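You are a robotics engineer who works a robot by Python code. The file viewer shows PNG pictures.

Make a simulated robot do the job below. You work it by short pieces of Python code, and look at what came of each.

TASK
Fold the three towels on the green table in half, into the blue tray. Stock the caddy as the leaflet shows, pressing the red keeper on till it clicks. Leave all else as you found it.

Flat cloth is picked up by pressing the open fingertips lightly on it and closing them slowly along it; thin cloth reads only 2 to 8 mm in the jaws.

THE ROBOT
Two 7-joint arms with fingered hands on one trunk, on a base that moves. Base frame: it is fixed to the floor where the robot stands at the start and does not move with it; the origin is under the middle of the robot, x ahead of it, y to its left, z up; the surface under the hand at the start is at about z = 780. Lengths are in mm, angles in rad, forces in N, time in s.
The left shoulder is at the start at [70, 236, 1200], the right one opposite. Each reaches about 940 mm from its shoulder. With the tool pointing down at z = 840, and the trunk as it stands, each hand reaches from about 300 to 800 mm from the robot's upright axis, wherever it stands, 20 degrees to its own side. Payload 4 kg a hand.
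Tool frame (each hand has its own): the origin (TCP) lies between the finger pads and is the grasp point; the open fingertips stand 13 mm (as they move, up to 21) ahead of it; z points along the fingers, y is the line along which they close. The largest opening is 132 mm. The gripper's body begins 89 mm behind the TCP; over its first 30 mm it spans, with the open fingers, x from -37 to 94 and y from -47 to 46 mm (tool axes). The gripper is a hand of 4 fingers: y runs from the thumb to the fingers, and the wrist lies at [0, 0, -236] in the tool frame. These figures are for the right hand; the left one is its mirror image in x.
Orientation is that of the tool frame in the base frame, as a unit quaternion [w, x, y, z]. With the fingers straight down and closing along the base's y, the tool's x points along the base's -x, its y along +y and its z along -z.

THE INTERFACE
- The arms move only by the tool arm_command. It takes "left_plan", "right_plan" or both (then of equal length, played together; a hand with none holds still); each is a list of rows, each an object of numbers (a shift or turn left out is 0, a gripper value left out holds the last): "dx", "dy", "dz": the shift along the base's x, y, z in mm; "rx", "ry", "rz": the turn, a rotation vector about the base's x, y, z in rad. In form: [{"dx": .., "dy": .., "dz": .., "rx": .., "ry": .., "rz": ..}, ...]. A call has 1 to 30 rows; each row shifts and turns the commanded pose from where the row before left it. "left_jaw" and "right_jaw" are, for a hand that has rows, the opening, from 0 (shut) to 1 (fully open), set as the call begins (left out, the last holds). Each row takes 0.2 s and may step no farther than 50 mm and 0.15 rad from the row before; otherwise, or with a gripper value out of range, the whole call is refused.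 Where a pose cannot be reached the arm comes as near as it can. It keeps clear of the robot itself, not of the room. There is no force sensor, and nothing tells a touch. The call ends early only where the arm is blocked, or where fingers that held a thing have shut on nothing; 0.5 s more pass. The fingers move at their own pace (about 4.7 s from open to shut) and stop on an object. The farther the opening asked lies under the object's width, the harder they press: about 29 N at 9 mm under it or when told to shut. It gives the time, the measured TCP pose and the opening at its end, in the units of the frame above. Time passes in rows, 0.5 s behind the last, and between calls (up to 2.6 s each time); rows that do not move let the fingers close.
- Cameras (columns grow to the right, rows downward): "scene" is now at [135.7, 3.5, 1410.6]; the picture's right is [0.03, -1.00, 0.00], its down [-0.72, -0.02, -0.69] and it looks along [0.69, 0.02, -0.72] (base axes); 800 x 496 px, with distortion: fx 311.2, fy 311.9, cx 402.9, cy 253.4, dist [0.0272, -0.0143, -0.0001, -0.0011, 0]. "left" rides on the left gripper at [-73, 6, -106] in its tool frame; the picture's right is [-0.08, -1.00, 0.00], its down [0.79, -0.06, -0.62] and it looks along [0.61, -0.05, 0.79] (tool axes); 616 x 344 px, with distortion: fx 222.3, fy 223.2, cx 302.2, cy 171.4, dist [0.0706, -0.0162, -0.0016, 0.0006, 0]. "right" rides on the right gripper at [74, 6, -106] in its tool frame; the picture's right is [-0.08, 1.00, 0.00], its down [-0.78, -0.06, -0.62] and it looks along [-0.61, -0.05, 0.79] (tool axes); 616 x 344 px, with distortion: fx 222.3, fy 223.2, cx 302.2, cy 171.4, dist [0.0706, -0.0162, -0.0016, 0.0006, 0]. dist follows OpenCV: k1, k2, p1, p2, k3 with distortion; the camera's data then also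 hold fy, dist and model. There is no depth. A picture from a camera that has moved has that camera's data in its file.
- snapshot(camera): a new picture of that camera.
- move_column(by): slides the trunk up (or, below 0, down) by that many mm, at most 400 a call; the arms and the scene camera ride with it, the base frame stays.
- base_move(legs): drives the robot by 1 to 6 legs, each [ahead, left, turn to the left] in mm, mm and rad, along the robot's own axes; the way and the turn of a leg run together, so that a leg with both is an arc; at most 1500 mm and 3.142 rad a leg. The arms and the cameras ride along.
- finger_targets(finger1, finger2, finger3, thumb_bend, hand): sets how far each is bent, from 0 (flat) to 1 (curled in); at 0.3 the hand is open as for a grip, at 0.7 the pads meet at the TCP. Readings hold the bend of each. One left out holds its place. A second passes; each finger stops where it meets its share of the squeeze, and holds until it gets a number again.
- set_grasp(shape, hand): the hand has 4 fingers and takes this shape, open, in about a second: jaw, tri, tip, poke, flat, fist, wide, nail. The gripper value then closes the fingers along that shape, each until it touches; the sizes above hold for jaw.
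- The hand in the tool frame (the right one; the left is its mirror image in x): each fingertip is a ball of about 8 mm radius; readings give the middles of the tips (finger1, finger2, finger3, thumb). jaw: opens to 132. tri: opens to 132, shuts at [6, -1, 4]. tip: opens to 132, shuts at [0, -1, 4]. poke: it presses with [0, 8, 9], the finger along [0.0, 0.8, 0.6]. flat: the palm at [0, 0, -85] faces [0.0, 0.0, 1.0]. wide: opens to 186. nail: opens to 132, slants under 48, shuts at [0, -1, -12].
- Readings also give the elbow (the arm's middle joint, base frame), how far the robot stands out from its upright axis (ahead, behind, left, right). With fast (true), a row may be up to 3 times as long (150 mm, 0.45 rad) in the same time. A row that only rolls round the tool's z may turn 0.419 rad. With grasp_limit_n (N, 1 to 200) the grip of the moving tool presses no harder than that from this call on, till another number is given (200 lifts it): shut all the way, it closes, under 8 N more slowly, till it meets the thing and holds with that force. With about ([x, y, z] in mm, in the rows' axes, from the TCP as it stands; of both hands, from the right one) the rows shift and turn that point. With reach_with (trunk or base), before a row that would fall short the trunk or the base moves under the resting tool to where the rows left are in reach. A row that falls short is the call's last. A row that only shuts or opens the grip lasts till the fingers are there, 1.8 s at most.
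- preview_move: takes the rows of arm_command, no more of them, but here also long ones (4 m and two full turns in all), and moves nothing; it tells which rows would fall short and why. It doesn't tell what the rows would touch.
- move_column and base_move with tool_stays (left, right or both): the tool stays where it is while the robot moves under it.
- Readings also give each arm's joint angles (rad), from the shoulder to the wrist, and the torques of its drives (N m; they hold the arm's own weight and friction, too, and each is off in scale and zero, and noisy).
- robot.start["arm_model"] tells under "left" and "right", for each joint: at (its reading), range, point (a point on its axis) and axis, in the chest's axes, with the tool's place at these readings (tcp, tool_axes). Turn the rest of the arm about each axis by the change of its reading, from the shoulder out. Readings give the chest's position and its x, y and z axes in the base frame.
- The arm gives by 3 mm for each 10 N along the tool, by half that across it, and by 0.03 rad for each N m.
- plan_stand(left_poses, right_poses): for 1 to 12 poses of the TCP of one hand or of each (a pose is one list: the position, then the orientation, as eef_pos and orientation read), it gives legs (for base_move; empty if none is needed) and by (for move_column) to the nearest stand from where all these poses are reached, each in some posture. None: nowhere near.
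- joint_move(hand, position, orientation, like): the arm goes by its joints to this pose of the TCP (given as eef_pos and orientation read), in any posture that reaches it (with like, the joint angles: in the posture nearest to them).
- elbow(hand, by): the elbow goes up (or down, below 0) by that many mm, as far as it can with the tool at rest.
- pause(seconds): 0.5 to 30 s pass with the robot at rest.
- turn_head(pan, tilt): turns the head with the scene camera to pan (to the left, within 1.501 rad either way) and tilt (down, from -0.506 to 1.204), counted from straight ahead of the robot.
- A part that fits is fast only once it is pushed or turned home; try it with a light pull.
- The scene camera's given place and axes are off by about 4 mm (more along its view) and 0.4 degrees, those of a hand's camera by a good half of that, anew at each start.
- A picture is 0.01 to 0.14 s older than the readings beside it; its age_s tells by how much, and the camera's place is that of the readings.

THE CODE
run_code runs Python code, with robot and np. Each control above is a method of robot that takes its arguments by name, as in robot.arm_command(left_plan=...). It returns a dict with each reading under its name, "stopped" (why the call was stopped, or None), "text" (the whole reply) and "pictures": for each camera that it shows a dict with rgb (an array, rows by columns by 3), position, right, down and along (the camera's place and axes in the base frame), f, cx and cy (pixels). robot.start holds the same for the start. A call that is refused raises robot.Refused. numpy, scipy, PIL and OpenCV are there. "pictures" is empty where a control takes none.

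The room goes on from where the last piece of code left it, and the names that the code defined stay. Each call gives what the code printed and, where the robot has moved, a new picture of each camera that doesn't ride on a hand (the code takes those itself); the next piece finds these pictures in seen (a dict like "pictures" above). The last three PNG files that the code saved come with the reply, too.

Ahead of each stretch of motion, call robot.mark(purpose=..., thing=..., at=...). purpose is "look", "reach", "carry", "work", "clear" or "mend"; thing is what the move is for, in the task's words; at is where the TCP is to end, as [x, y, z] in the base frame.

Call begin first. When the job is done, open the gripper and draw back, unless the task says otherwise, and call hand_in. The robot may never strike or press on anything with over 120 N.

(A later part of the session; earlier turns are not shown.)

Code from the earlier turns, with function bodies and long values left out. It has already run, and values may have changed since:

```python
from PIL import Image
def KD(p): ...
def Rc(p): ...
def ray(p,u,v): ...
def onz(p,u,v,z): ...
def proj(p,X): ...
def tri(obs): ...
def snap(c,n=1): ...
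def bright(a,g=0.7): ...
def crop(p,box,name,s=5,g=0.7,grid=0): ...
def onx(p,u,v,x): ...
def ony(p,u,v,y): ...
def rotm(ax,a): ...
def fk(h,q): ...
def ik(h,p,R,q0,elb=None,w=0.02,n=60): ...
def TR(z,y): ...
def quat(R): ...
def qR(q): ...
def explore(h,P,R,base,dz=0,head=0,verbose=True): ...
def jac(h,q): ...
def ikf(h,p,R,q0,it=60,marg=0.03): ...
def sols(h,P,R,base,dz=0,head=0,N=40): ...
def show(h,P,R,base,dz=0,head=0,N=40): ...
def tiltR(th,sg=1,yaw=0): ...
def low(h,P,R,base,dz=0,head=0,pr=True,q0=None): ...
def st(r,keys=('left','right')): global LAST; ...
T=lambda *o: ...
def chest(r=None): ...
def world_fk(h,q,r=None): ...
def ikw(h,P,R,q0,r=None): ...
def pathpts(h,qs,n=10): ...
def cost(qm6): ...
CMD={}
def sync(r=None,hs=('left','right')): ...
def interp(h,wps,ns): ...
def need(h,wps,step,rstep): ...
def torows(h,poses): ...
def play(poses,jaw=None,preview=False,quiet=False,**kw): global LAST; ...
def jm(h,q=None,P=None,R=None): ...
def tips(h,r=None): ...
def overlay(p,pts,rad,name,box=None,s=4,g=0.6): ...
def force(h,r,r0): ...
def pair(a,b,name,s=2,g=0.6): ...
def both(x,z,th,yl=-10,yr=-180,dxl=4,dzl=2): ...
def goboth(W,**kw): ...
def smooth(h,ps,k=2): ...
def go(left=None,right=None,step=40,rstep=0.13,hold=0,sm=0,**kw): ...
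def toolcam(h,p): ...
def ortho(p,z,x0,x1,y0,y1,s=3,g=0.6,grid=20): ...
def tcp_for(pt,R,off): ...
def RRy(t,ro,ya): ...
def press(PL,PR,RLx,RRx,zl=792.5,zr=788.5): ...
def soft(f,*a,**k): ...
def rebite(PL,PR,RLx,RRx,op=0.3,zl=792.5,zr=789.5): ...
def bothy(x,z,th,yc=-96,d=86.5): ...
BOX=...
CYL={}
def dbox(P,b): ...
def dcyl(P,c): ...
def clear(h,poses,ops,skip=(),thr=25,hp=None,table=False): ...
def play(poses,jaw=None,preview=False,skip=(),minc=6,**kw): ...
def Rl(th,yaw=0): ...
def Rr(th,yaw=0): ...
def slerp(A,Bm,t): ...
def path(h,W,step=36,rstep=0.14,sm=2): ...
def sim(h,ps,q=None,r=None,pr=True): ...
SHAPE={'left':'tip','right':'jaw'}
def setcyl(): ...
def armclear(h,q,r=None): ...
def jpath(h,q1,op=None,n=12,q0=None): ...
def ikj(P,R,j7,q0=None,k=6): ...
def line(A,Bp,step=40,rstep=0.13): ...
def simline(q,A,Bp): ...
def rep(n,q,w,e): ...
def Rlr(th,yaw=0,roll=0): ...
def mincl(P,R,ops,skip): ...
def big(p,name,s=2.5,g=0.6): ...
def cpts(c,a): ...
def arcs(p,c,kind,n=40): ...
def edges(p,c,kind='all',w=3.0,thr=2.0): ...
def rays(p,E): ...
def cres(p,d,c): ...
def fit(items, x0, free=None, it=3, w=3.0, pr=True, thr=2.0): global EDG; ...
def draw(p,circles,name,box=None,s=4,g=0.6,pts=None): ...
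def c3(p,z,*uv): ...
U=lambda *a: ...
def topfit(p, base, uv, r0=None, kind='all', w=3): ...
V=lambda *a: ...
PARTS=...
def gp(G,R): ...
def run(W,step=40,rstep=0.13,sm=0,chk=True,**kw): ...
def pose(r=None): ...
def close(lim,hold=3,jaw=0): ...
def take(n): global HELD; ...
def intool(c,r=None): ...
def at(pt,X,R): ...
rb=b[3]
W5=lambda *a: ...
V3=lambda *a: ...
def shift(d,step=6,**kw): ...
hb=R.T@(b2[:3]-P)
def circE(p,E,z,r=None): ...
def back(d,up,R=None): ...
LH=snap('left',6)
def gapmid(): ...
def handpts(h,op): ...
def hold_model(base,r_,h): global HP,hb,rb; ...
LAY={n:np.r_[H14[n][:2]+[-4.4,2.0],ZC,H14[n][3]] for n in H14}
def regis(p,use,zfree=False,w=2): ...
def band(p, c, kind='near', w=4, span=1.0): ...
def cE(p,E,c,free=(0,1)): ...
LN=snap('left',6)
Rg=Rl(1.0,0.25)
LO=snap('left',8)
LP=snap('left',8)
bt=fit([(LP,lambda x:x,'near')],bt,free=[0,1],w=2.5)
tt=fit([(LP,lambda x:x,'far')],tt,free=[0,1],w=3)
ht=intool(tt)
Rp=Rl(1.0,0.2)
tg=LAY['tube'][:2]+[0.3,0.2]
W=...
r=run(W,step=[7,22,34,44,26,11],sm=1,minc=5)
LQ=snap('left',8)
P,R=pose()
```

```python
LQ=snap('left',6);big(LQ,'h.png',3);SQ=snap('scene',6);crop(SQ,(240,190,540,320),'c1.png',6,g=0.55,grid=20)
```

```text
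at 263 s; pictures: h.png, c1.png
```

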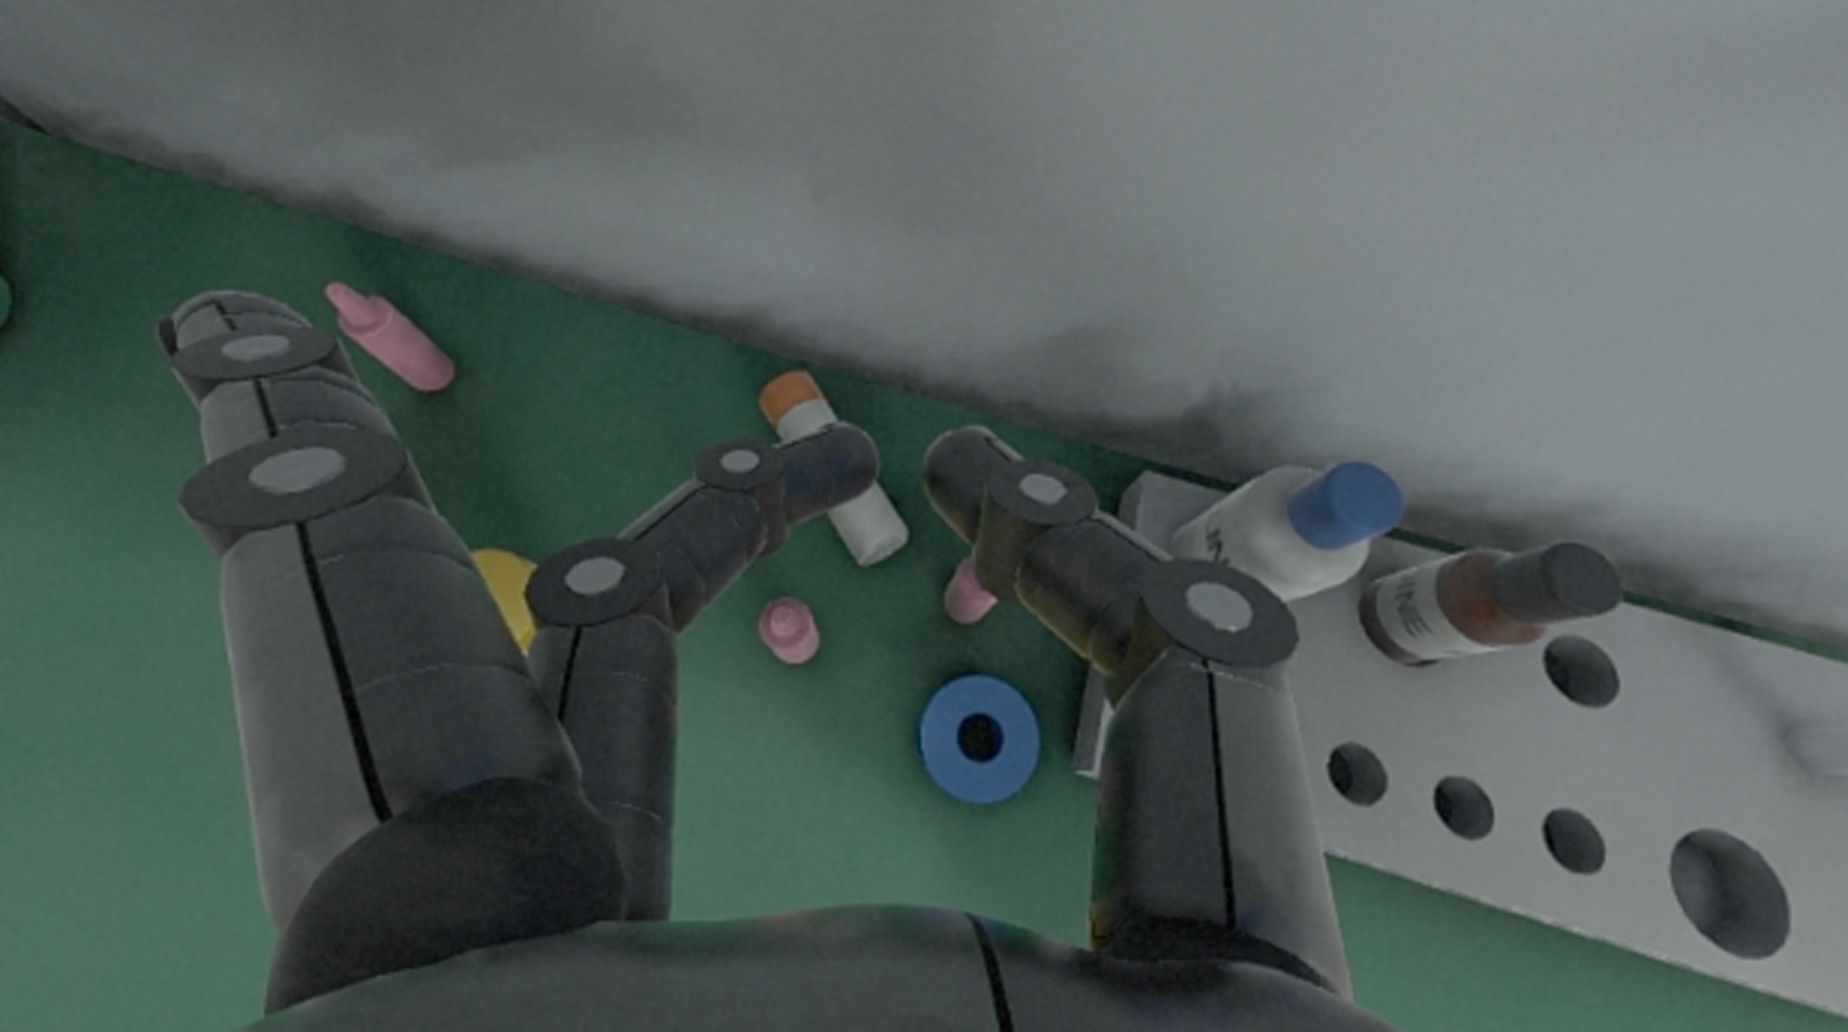

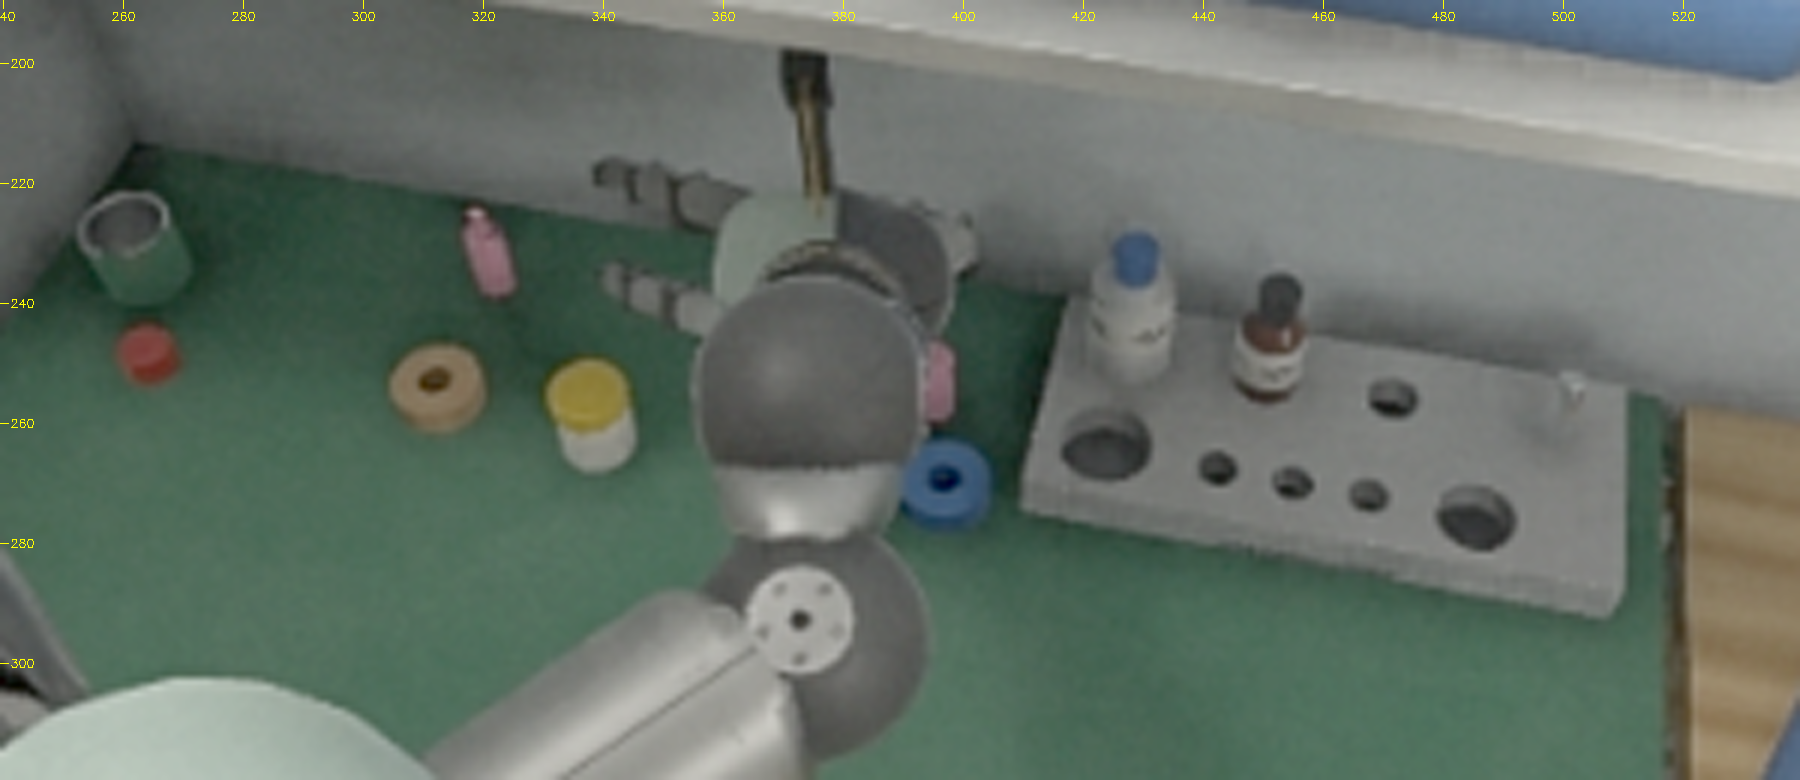

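```python
LQ2=snap('left',8);print(np.abs(LQ2['rgb'].astype(int)-LQ['rgb']).max())
a=ortho(LQ2,792,440,650,-10,240,s=5,grid=20);Image.fromarray(a).save('o.png')
print('wall line',[onz(LQ2,*uv,780).round(1).tolist() for uv in V3((400,240),(760,350),(1000,428))])
vb=fit([(LQ2,lambda x:x,'near')],c3(LQ2,780,*V3((765,648),(796,663),(819,640))),free=[0,1,3],w=1.5)
bl=fit([(LQ2,lambda x:x,'all')],c3(LQ2,795,*V3((920,738),(980,674),(1040,740),(980,803))),free=[0,1,3],w=1.5)
vc=fit([(LQ2,lambda x:x,[(110,230)])],c3(LQ2,780,*V3((945,600),(962,622),(985,614))),free=[0,1,3],w=1.5)
for n,p_,uv in(('vC',LN,V3((415,424),(445,425),(461,402))),('vC',LH,V3((607,420),(635,425),(652,402))),('vB',LH,V3((385,430),(418,432),(436,408)))):
    print(n,end=' ');fit([(p_,lambda x:x,'near')],c3(p_,780,*uv),free=[0,1,3],w=1.5)
```

```text
7
wall line [[621.8, 346.2, 780.0], [619.2, 174.9, 780.0], [613.9, 58.0, 780.0]]
[496.9, 117.0, 780.0, 9.2] n 20 med 0.04
[480.0, 38.7, 795.0, 22.0] n 40 med 0.05
[531.2, 54.1, 780.0, 9.0] n 13 med 0.04
vC [533.9, 56.3, 780.0, 8.9] n 20 med 0.05
vC [533.7, 56.6, 780.0, 9.0] n 20 med 0.07
vB [498.6, 118.7, 780.0, 8.9] n 20 med 0.08
at 263 s; pictures: o.png
```

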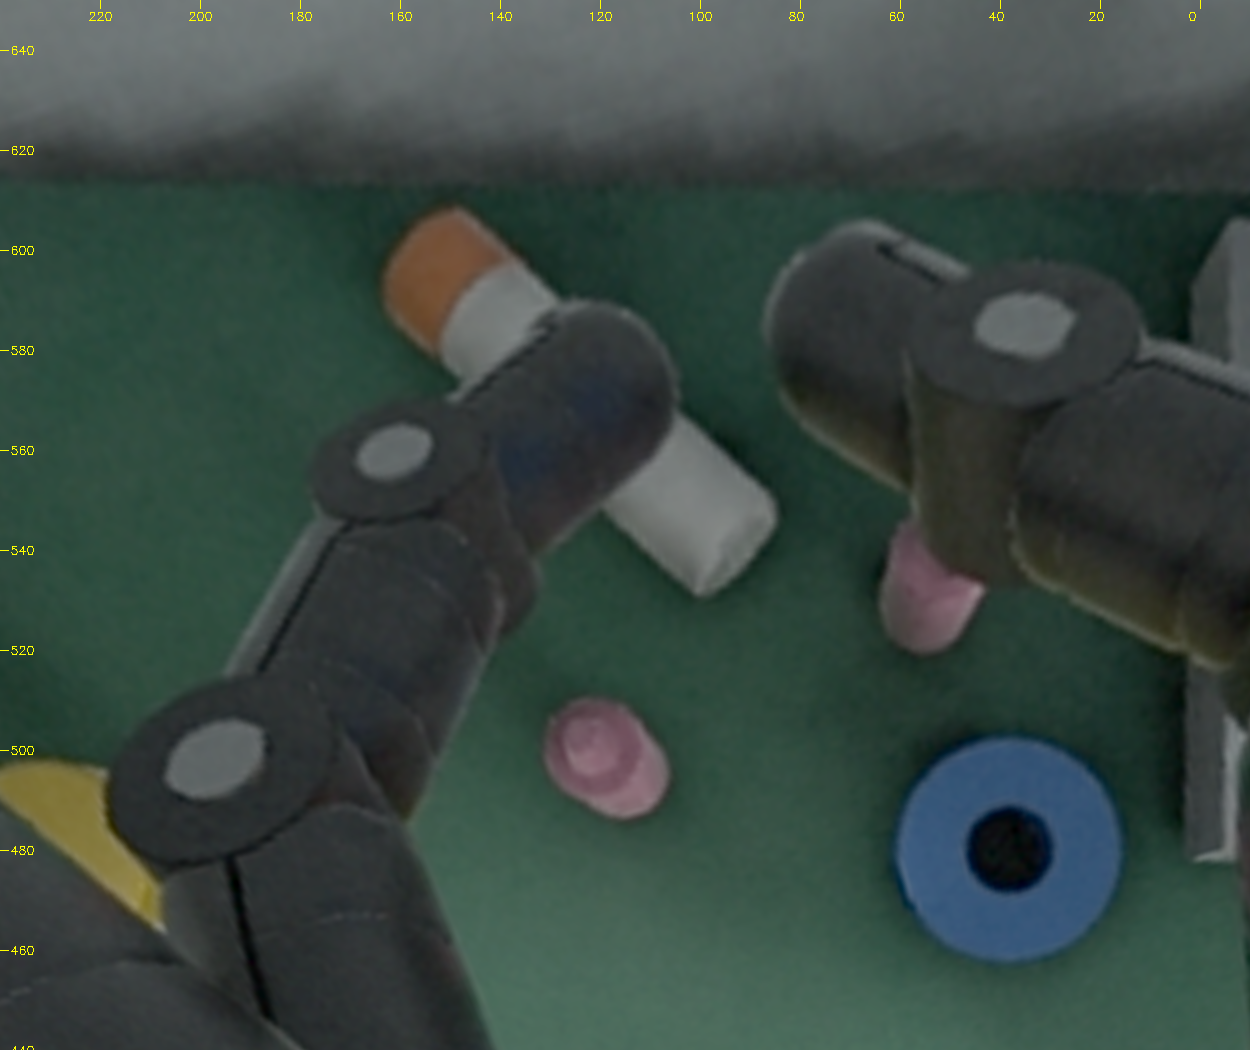

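```python
HP=[];PARTS['vB']=(497.3,117.5,9.1,58);PARTS['vC']=(532.5,55,9.1,58);PARTS['blue']=(480,38.7,22,15);setcyl()
B0=np.array([540,93.]);u0=np.array([np.cos(0.8),np.sin(0.8)])
def mc(P,R,ops):
    c=clear('left',[(np.array(P,float),R)],ops,(),thr=40,table=False)
    if not c:return 40,''
    k=min(c,key=lambda n:c[n][0]);return c[k][0],k
for sh in('jaw','tip'):
    SHAPE['left']=sh;print(sh)
    for th in(0.1,0.2,0.3,0.4,0.5):
        R=Rl(th,0.8);z=780+9+(23*np.sin(th) if sh=='jaw' else 0)
        print(' ',th,[(h,)+mc(gp([*(B0+u0*h),z],R)[0],R,[24,38]) for h in(20,28,36,44,52)])
SHAPE['left']='jaw';res=[]
for az in np.arange(-1.4,1.5,0.2):
    R=Rl(-0.08,az);u=np.array([np.cos(az),np.sin(az)]);best=(-99,)
    for x in range(520,580,6):
        for y in range(150,260,10):
            c=mc(gp([x,y,791],R)[0],R,[38])
            tp=np.array([[*(np.array([x,y])+u*s),792] for s in np.linspace(-58,26,8)]);ct=min(min(dcyl(tp,cy).min() for cy in CYL.values())-12.5,622-tp[:,0].max()-12.5)
            v=min(c[0],ct)
            if v>best[0]:best=(round(v,1),x,y,c[1])
    print(round(az,1),best)
```

```text
jaw
  0.1 [(20, -11.8, 'vB'), (28, -4.4, 'vB'), (36, -4.7, 'back'), (44, -10.3, 'back'), (52, -15.8, 'back')]
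  0.2 [(20, -13.3, 'vB'), (28, -7.2, 'vBn'), (36, 0.5, 'vBn'), (44, -1.4, 'back'), (52, -7.0, 'back')]
  0.3 [(20, -14.0, 'vB'), (28, -11.3, 'vBn'), (36, -4.0, 'vBn'), (44, 3.9, 'vB'), (52, 2.3, 'back')]
  0.4 [(20, -15.1, 'vB'), (28, -13.0, 'vBn'), (36, -8.1, 'vBn'), (44, -0.2, 'vBn'), (52, 6.7, 'vBn')]
  0.5 [(20, -14.6, 'vB'), (28, -13.3, 'vBn'), (36, -11.6, 'vBn'), (44, -3.8, 'vBn'), (52, 1.3, 'vBn')]
tip
  0.1 [(20, 3.6, 'vBn'), (28, 0.9, 'back'), (36, -4.7, 'back'), (44, -10.3, 'back'), (52, -15.8, 'back')]
  0.2 [(20, 1.8, 'vBn'), (28, 2.1, 'vBn'), (36, 4.2, 'back'), (44, -1.4, 'back'), (52, -7.0, 'back')]
  0.3 [(20, 1.9, 'vBn'), (28, -0.1, 'vBn'), (36, 1.5, 'vBn'), (44, 4.1, 'vBn'), (52, 2.3, 'back')]
  0.4 [(20, -2.9, 'vBn'), (28, -0.8, 'vBn'), (36, -3.1, 'vBn'), (44, -2.6, 'vBn'), (52, 1.9, 'vBn')]
  0.5 [(20, -7.6, 'vBn'), (28, -0.9, 'vBn'), (36, -6.2, 'vBn'), (44, -8.4, 'vBn'), (52, -5.5, 'vBn')]
-1.4 (19.9, 538, 170, 'back')
-1.2 (np.float64(17.2), 538, 180, 'back')
-1.0 (13.5, 538, 200, 'back')
-0.8 (6.2, 532, 210, 'back')
-0.6 (np.float64(2.4), 520, 220, 'jar')
-0.4 (-0.1, 520, 230, 'back')
-0.2 (-4.3, 520, 150, 'back')
-0.0 (-5.1, 520, 150, 'back')
0.2 (-2.3, 520, 150, 'back')
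0.4 (np.float64(-0.5), 520, 150, 'jar')
0.6 (-2.4, 532, 210, 'jar')
0.8 (1.7, 544, 220, 'back')
1.0 (np.float64(11.7), 544, 240, 'jar')
1.2 (10.8, 550, 160, 'back')
1.4 (8.9, 550, 160, 'back')
at 263 s; pictures: none, as the robot has not moved
```

```python
for sh in('tip','jaw'):
    SHAPE['left']=sh;res=[]
    for th in np.arange(0.2,0.95,0.1):
        for ya in np.arange(0.3,1.35,0.1):
            for h in range(28,76,6):
                R=Rl(th,ya);z=780+(9+23*np.sin(th) if sh=='jaw' else max(9.5,9+23.8*np.sin(th)-10*np.cos(th)-4.7*np.cos(th)))
                c=mc(gp([*(B0+u0*h),z],R)[0],R,[24,38]);res.append((c[0],round(th,1),round(ya,1),h,round(z,1),c[1]))
    res.sort(reverse=True);print(sh);[print('  ',*x) for x in res[:12]]
q=np.array(LAST['left_joint angles']);A=CMD['left']
for az,x,y in((1.2,550,165),(1.0,544,240),(-1.2,538,180),(-1.05,538,195)):
    q1,w,e=simline(q,A,gp([575,130,792],Rl(0.5,0.7)));q2,w2,e2=simline(q1,gp([575,130,792],Rl(0.5,0.7)),gp([x,y,792],Rl(0.5,az)));q3,w3,e3=simline(q2,gp([x,y,792],Rl(0.5,az)),gp([x,y,792],Rl(-0.08,az)))
    print(az);rep('grip1',q1,w,e);rep('set',q2,w2,e2);rep('grip2',q3,w3,e3)
    q4,w4,e4=simline(q3,gp([x,y,792],Rl(-0.08,az)),gp([530,y-20,900],Rl(1.49,0.2)));rep('up',q4,w4,e4)
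    rep('hole',*simline(q4,gp([530,y-20,900],Rl(1.49,0.2)),gp([568,-168,848],Rl(1.49,0.05))))
SHAPE['left']='tip'
```

```text
tip
   16.2 0.6 0.3 70 790.3 back
   13.7 0.6 0.3 64 790.3 vBn
   13.5 0.5 0.3 52 789.5 jar
   13.0 0.6 0.4 70 790.3 vBn
   11.8 0.5 0.4 58 789.5 jar
   11.5 0.5 0.3 58 789.5 back
   11.4 0.6 0.3 58 790.3 vBn
   11.0 0.5 0.3 46 789.5 jar
   10.8 0.6 0.5 70 790.3 back
   10.7 0.6 0.4 64 790.3 vBn
   10.2 0.4 0.3 40 789.5 jar
   10.0 0.7 0.3 70 793.1 vBn
jaw
   20.8 0.6 0.3 58 802.0 back
   18.1 0.5 0.3 46 800.0 vBn
   17.6 0.6 0.4 64 802.0 back
   17.2 0.7 0.3 64 803.8 vBn
   17.2 0.6 0.3 52 802.0 vBn
   16.7 0.5 0.4 52 800.0 back
   16.6 0.6 0.3 64 802.0 back
   16.0 0.7 0.3 58 803.8 vBn
   15.8 0.6 0.4 58 802.0 vBn
   15.7 0.5 0.3 52 800.0 back
   15.0 0.6 0.5 64 802.0 back
   14.7 0.7 0.4 64 803.8 vBn
1.2
  grip1       [0.25, 0.2, 0.1, 1.34, 0.9, -1.23, 1.72] mg 0.47 e 0 elb [ 155.  103. 1010.] rel [ 182.  307. -320.] {}
  set         [0.4, 0.28, -0.08, 1.09, 1.34, -1.35, 1.87] mg 0.12 e 0 elb [ 205.  102. 1036.] rel [ 227.  328. -294.] {}
  grip2       [0.52, 0.28, 0.45, 0.99, 1.0, -1.65, 1.72] mg 0.19 e 0 elb [ 239.  102. 1060.] rel [ 257.  344. -270.] {'shelf': 29, 'back': 18}
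  up          [-0.34, 0.06, 0.2, 1.75, 0.5, -0.02, 1.75] mg 0.35 e 0 elb [-44. 157. 995.] rel [ -19.  262. -336.] {}
  hole        [0.15, -0.25, -0.05, 1.11, 0.65, 0.29, 1.55] mg 0.15 e 0 elb [  51.  -22. 1004.] rel [ 148.  147. -327.] {'table': 40}
1.0
  grip1       [0.25, 0.2, 0.1, 1.34, 0.9, -1.23, 1.72] mg 0.47 e 0 elb [ 155.  103. 1010.] rel [ 182.  307. -320.] {}
  set         [0.2, 0.28, 0.22, 1.33, 1.02, -1.28, 1.78] mg 0.45 e 0 elb [ 153.  139. 1012.] rel [ 164.  337. -318.] {}
  grip2       [0.48, 0.36, 0.59, 0.99, 0.74, -1.66, 1.63] mg 0.35 e 0 elb [ 234.  137. 1060.] rel [ 236.  373. -271.] {'shelf': 30, 'back': 21}
  up          [-0.18, -0.22, 0.81, 1.75, -0.15, 0.02, 1.53] mg 0.13 e 0 elb [-41.  63. 989.] rel [  27.  181. -342.] {}
  hole        [0.14, -0.37, 0.18, 1.16, 0.42, 0.38, 1.35] mg 0.03 e 0 elb [  33.  -50. 1013.] rel [ 144.  114. -317.] {'table': 40}
-1.2
  grip1       [0.25, 0.2, 0.1, 1.34, 0.9, -1.23, 1.72] mg 0.47 e 0 elb [ 155.  103. 1010.] rel [ 182.  307. -320.] {}
  set         [0.56, 0.21, 1.44, 1.08, -1.03, -1.68, 0.54] mg 0.32 e 0 elb [ 228.  101. 1052.] rel [ 248.  338. -278.] {}
  grip2       [0.38, 0.31, 0.66, 1.16, -0.78, -1.69, 0.91] mg 0.32 e 0 elb [ 203.  136. 1038.] rel [ 210.  358. -292.] {'shelf': 42, 'back': 32}
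  up          [-0.1, -0.37, 0.81, 1.77, -0.17, 0.03, 1.37] mg 0.03 e 0 elb [-39.   6. 999.] rel [  55.  131. -332.] {}
  hole        [0.14, -0.37, 0.18, 1.16, 0.42, 0.37, 1.35] mg 0.03 e 0 elb [  33.  -50. 1013.] rel [ 144.  114. -317.] {'table': 40}
-1.05
  grip1       [0.25, 0.2, 0.1, 1.34, 0.9, -1.23, 1.72] mg 0.47 e 0 elb [ 155.  103. 1010.] rel [ 182.  307. -320.] {}
  set         [0.54, 0.18, 1.46, 1.15, -0.99, -1.64, 0.61] mg 0.35 e 0 elb [ 219.   95. 1045.] rel [ 243.  328. -285.] {}
  grip2       [0.37, 0.32, 0.68, 1.15, -0.71, -1.69, 0.97] mg 0.32 e 0 elb [ 204.  141. 1039.] rel [ 208.  362. -291.] {'shelf': 42, 'back': 29}
  up          [-0.08, -0.37, 0.88, 1.76, -0.23, 0.02, 1.37] mg 0.03 e 0 elb [-33.   4. 998.] rel [  61.  132. -333.] {}
  hole        [0.14, -0.37, 0.18, 1.16, 0.42, 0.38, 1.35] mg 0.03 e 0 elb [  33.  -50. 1013.] rel [ 144.  114. -317.] {'table': 40}
at 263 s; pictures: none, as the robot has not moved
```

```python
SHAPE['left']='jaw'
def cage(x,y,th,ya,lift=0):
    R=Rl(th,ya);return gp([x,y,789.8+23*abs(np.sin(th))+lift],R)
K=[cage(574,129,0.48,0.55),cage(566,137,0.36,0.75),cage(556,147,0.17,0.98),cage(547,156,0.0,1.2)]
for a,b_ in zip(K[:-1],K[1:]):
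    print([mc(P_,R_,[op]) for (P_,R_),op in zip([a]+line(a,b_,3),[44,42,40,38,36,34,34])])
print(mc(*cage(547,156,-0.08,1.2),[34]),mc(*cage(547,156,-0.08,1.1),[34]),mc(*cage(547,156,-0.08,1.3),[34]))
SHAPE['left']='tip'
```

```text
[(11.3, 'vBn'), (10.7, 'vBn'), (10.4, 'vBn'), (10.2, 'vBn'), (10.2, 'vBn')]
[(10.8, 'vBn'), (11.5, 'vBn'), (12.3, 'vB'), (12.2, 'vB'), (12.2, 'vB'), (12.1, 'vB')]
[(13.3, 'vB'), (13.1, 'vB'), (13.0, 'vB'), (13.0, 'vB'), (13.0, 'vB'), (12.9, 'vB')]
(14.0, 'vB') (15.0, 'back') (10.5, 'vB')
at 263 s; pictures: none, as the robot has not moved
```

```python
robot.mark(purpose='mend',thing='orange-capped tube',at=K[0][0].round().tolist())
r=robot.set_grasp(shape='jaw',hand='left');LAST=r;SHAPE['left']='jaw'
r=run([cage(545,115,0.6,0.48,75)],step=4.6,jaw=0.34,grasp_limit_n=200,skip=('shelf',))
r=run([cage(574,129,0.48,0.55,24)],step=18)
LR=snap('left',8);big(LR,'h.png',3)
a=ortho(LR,792,490,650,40,210,s=6,grid=10);Image.fromarray(a).save('o.png');print(tips('left'))
```

```text
arm {'shelf': -3} mg 0.29 [0.11, 0.37, -0.11, 1.73, 1.18, -1.41, 1.47]
Traceback (most recent call last):
  File "code138", line 3, in <module>
    r=run([cage(545,115,0.6,0.48,75)],step=4.6,jaw=0.34,grasp_limit_n=200,skip=('shelf',))
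  File "code112", line 13, in run
    if ac and min(ac.values())<8 and chk and not kw.get('preview'): raise ValueError('arm too close')
                                                                    ^^^^^^^^^^^^^^^^^^^^^^^^^^^^^^^^^
ValueError: arm too close
at 264 s; pictures: scene
```

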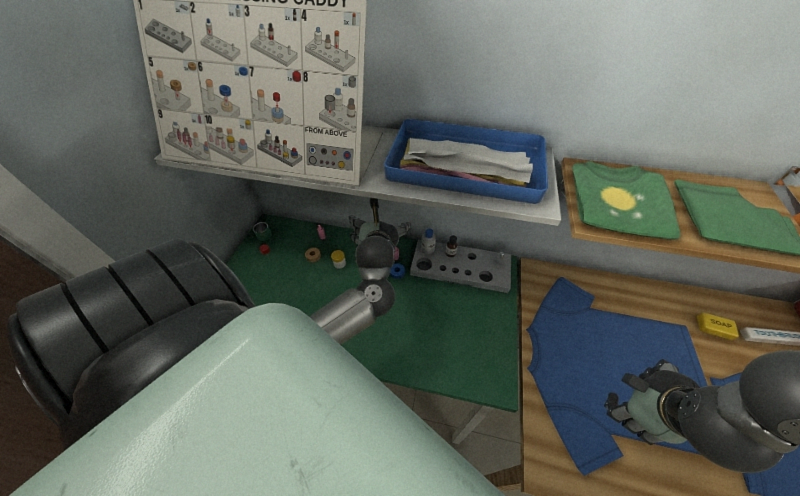

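```python
r=run([cage(545,115,0.75,0.48,64)],step=4.6,jaw=0.34,grasp_limit_n=200)
r=run([cage(574,129,0.48,0.55,24)],step=18)
LR=snap('left',8);big(LR,'h.png',3)
a=ortho(LR,792,490,650,40,210,s=6,grid=10);Image.fromarray(a).save('o.png');print(tips('left'))
```

```text
t 268.0 [543.2, 112.6, 872.9] err [ 0.7 -0.2 -0. ] [0.003, -0.002, -0.006] open 43.7 q [0.03, 0.29, -0.1, 1.76, 1.14, -1.16, 1.5] chest 1330.6
t 269.2 [573.1, 126.8, 827.9] err [ 0.5 -0.4 -0.7] [-0.001, -0.001, 0.002] open 43.7 q [0.21, 0.21, 0.14, 1.5, 0.91, -1.33, 1.52] chest 1330.4
[[577.4 164.7 833.5]
 [559.  153.7 823.4]
 [541.3 144.  812.5]
 [591.1 100.7 824.4]]
at 269 s; pictures: scene, h.png, o.png
```

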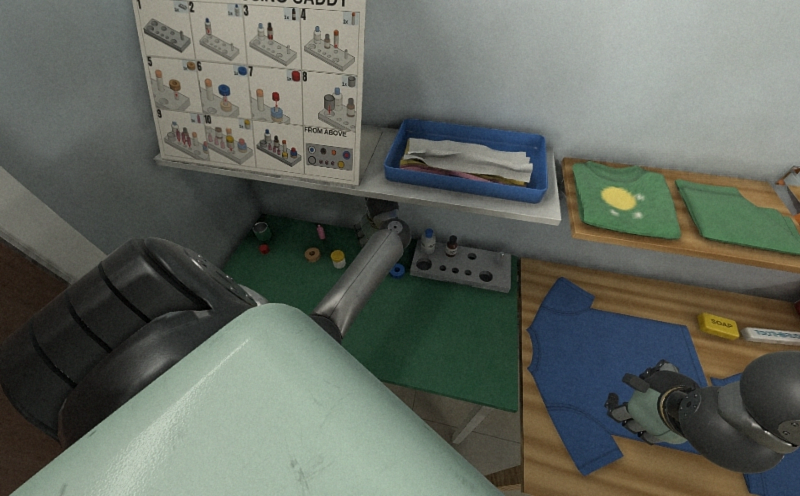

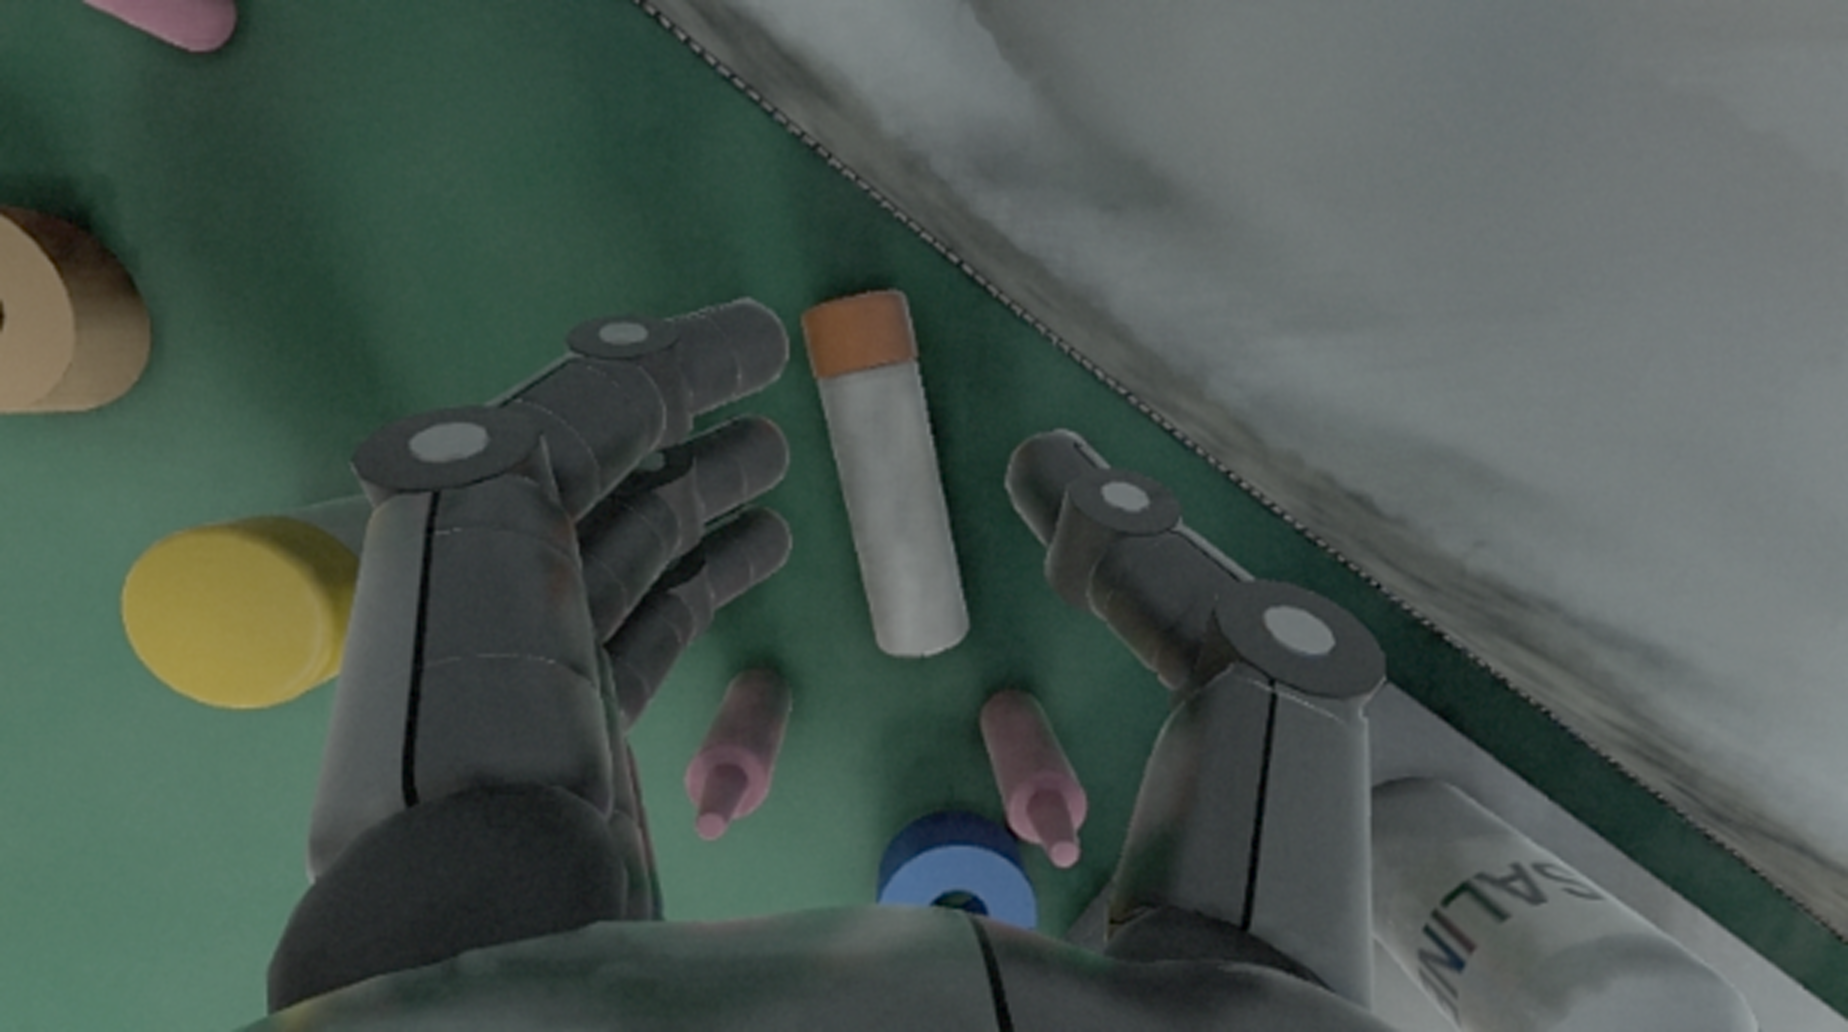

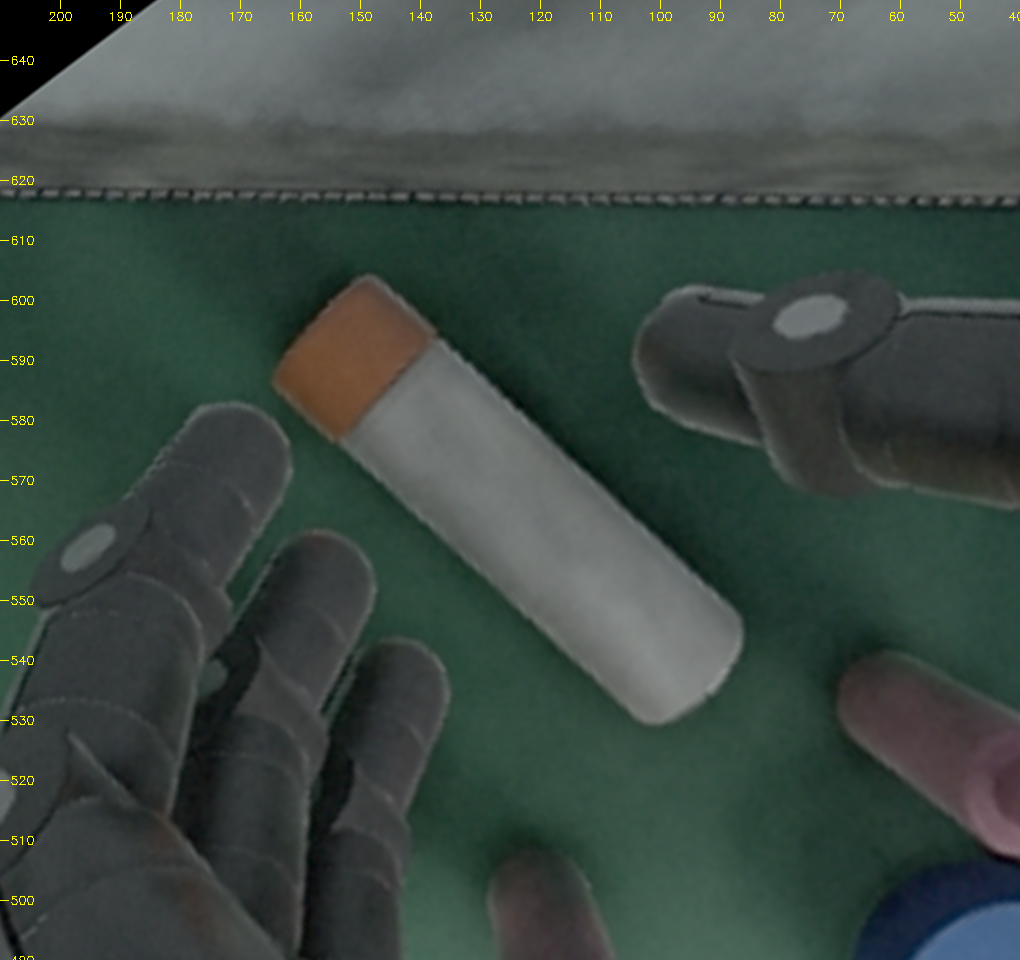

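```python
BOX['back']=([619,-2000,0],[900,2000,2500])
r0=LAST
r=run([cage(573,131,0.48,0.57,1)],step=8);print(force('left',r,r0))
K=[cage(565,139,0.36,0.77,.5),cage(555,149,0.17,0.98,.5),cage(546,158,0.0,1.17,.5)]
r=run(K,step=4.5,rstep=0.07,jaw=0.235);print(force('left',r,r0))
LR=snap('left',8);big(LR,'h.png',3)
a=ortho(LR,792,470,630,70,240,s=6,grid=10);Image.fromarray(a).save('o.png');print(tips('left'))
```

```text
clearance left {'vBn': (11.8, 8, [23.0, 44.0, -62.0])}
t 270.2 [571.7, 128.7, 808.2] err [ 0.1 -0.5  2.6] [-0.002, 0.002, -0.003] open 44.1 q [0.22, 0.16, 0.19, 1.44, 0.86, -1.25, 1.54] chest 1330.8
[-1.4  0.7  5.1]
  clearance left {'vBn': (10.3, 8, [23.0, 42.0, -61.0]), 'vB': (11.9, 11, [23.0, 45.0, -36.0]), 'back': (11.9, 34, [0.0, -53.0, -47.0]), 'jar': (11.7, 38, [-23.0, 49.0, -37.0])}
t 273.3 [548.8, 156.1, 797.4] err [ 2.1 -1.6  2.4] [-0.005, -0.003, 0.002] open 32.0 q [0.47, 0.27, 0.35, 1.08, 1.09, -1.65, 1.7] chest 1330.8
[-1.9 -1.8  4.3]
[[536.9 186.2 792.2]
 [527.7 165.1 792.4]
 [514.5 145.1 791.4]
 [573.1 145.5 792.8]]
at 273 s; pictures: scene, h.png, o.png
```

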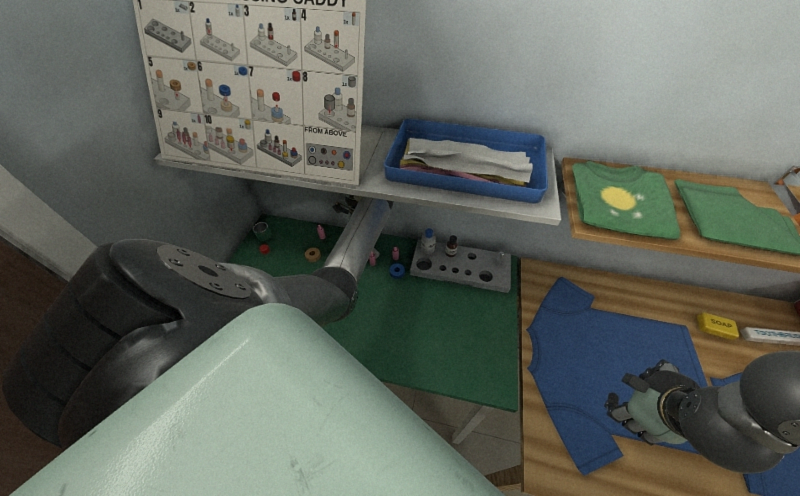

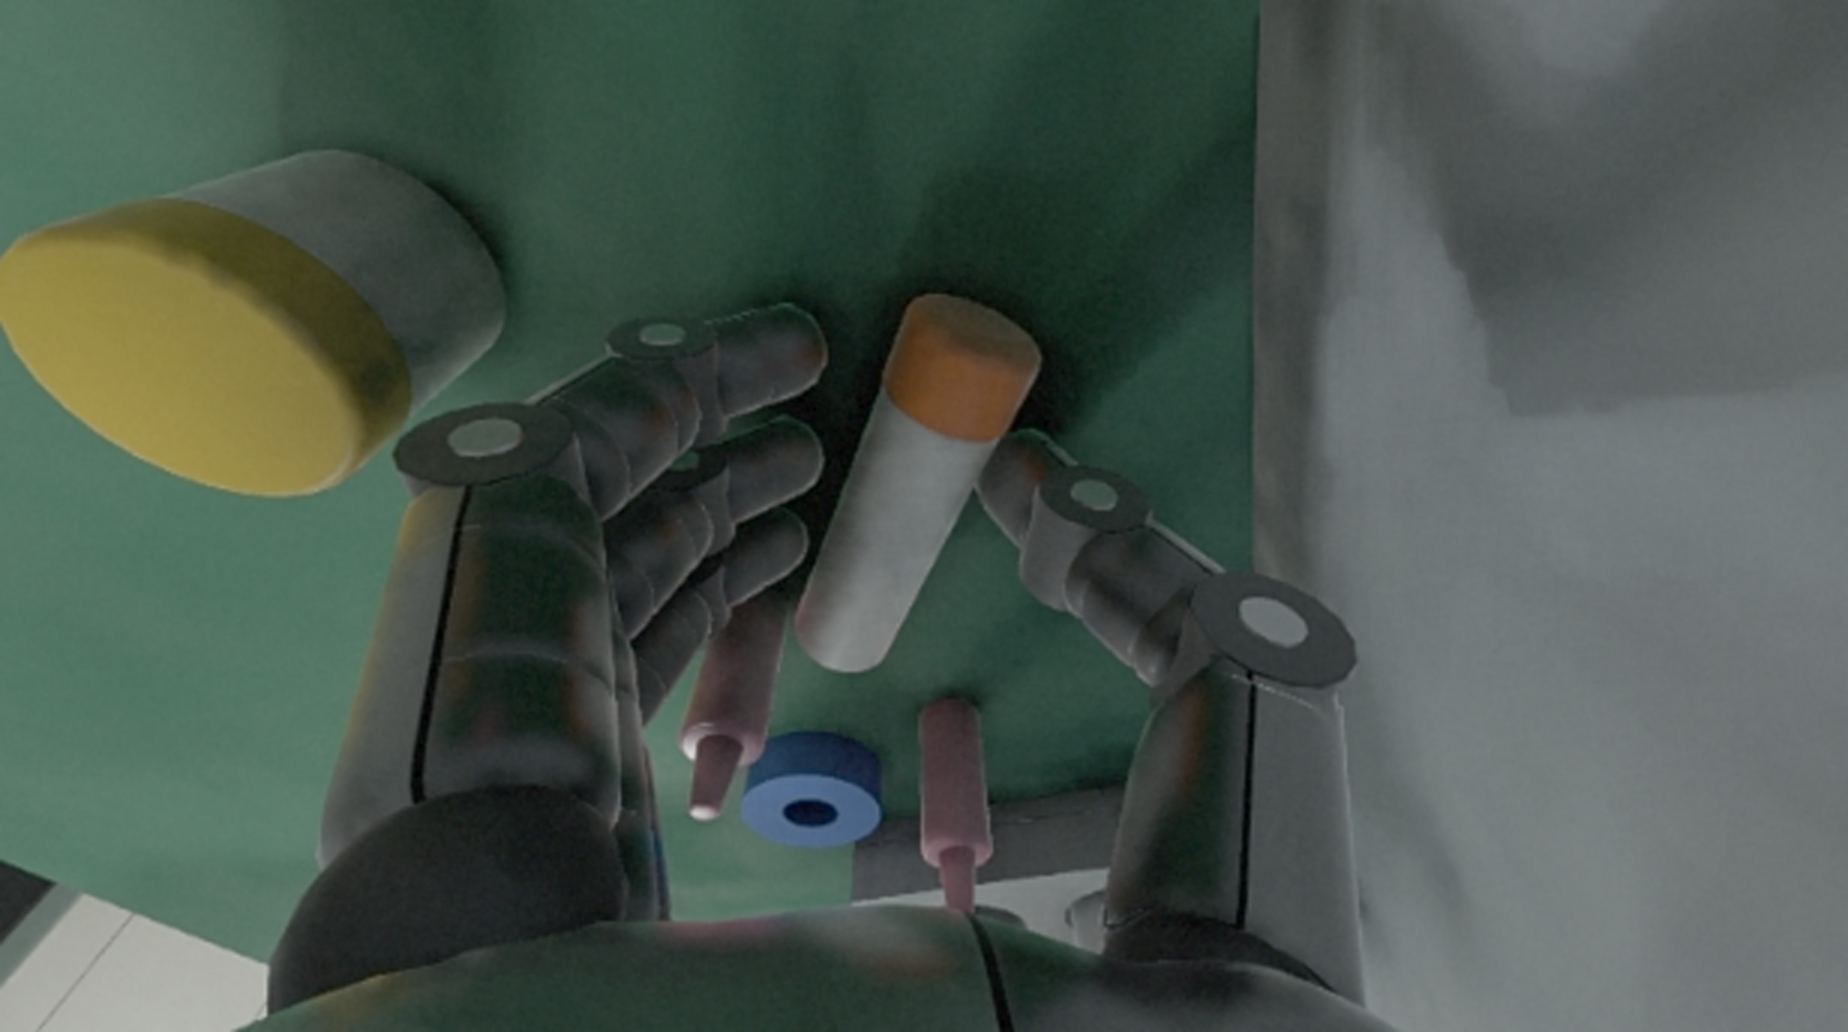

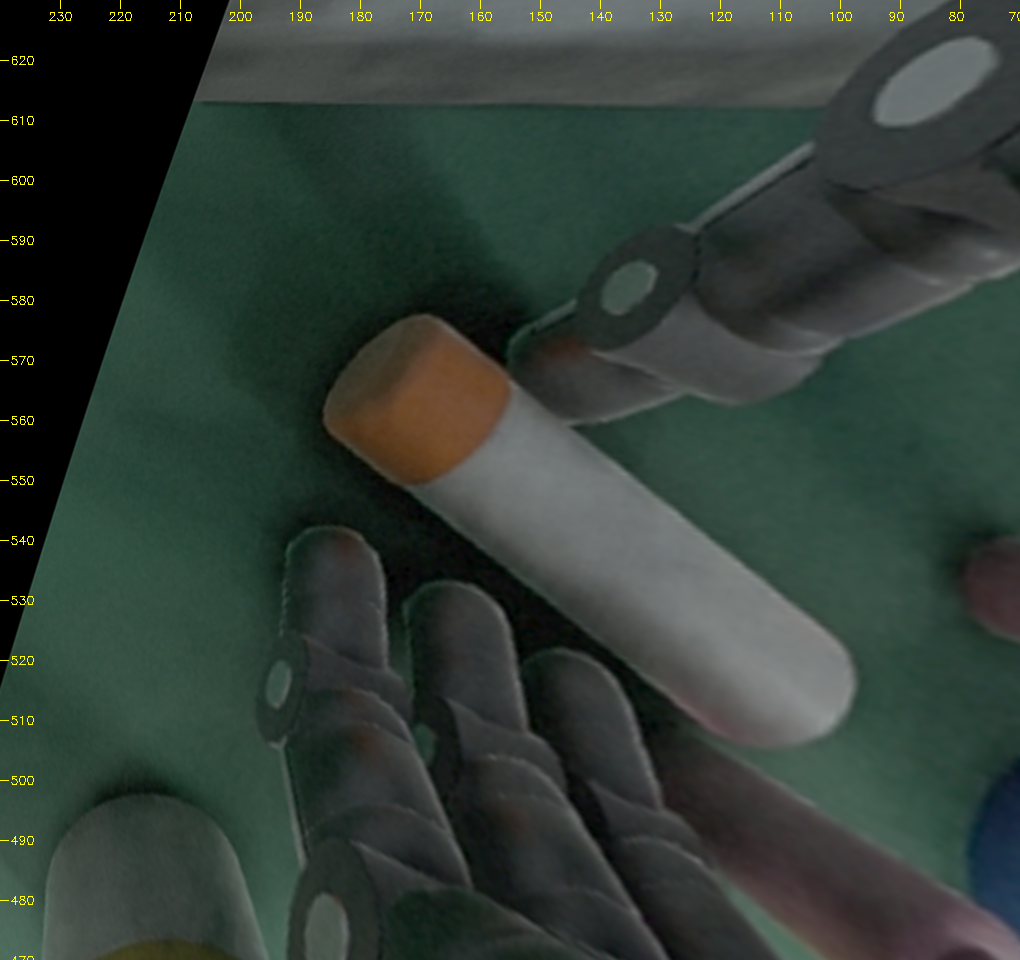

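```python
f=np.array([np.cos(1.17),np.sin(1.17),0])
P_=np.array([549.8,156.2,797.6])+f*3.3
r=run([(P_,Rl(0,1.17))],step=2.5,hold=3,jaw=0.08,grasp_limit_n=14);print(force('left',r,r0),r['left_fingertips'])
LR=snap('left',8);big(LR,'h.png',3)
a=ortho(LR,794,470,630,70,240,s=6,grid=10);Image.fromarray(a).save('o.png')
```

```text
arm {'back': 22} mg 0.38 [0.49, 0.27, 0.37, 1.04, 1.07, -1.63, 1.7]
  clearance left {'jar': (15.0, 0, [-23.0, 46.0, -36.0]), 'back': (11.4, 8, [0.0, -49.0, -46.0]), 'vB': (15.0, 0, [23.0, 36.0, -25.0])}
t 275.0 [552.0, 158.5, 797.1] err [ 0.9 -0.7 -0.5] [-0.002, -0.001, 0.002] open 20.3 q [0.48, 0.27, 0.36, 1.07, 1.08, -1.64, 1.7] chest 1330.5
[-1.8 -0.1 -2.3] [[-23.2, 16.5, 4.6], [0.2, 17.8, 5.7], [23.9, 20.1, 5.0], [0.5, -19.1, 2.6]]
at 275 s; pictures: scene, h.png, o.png
```

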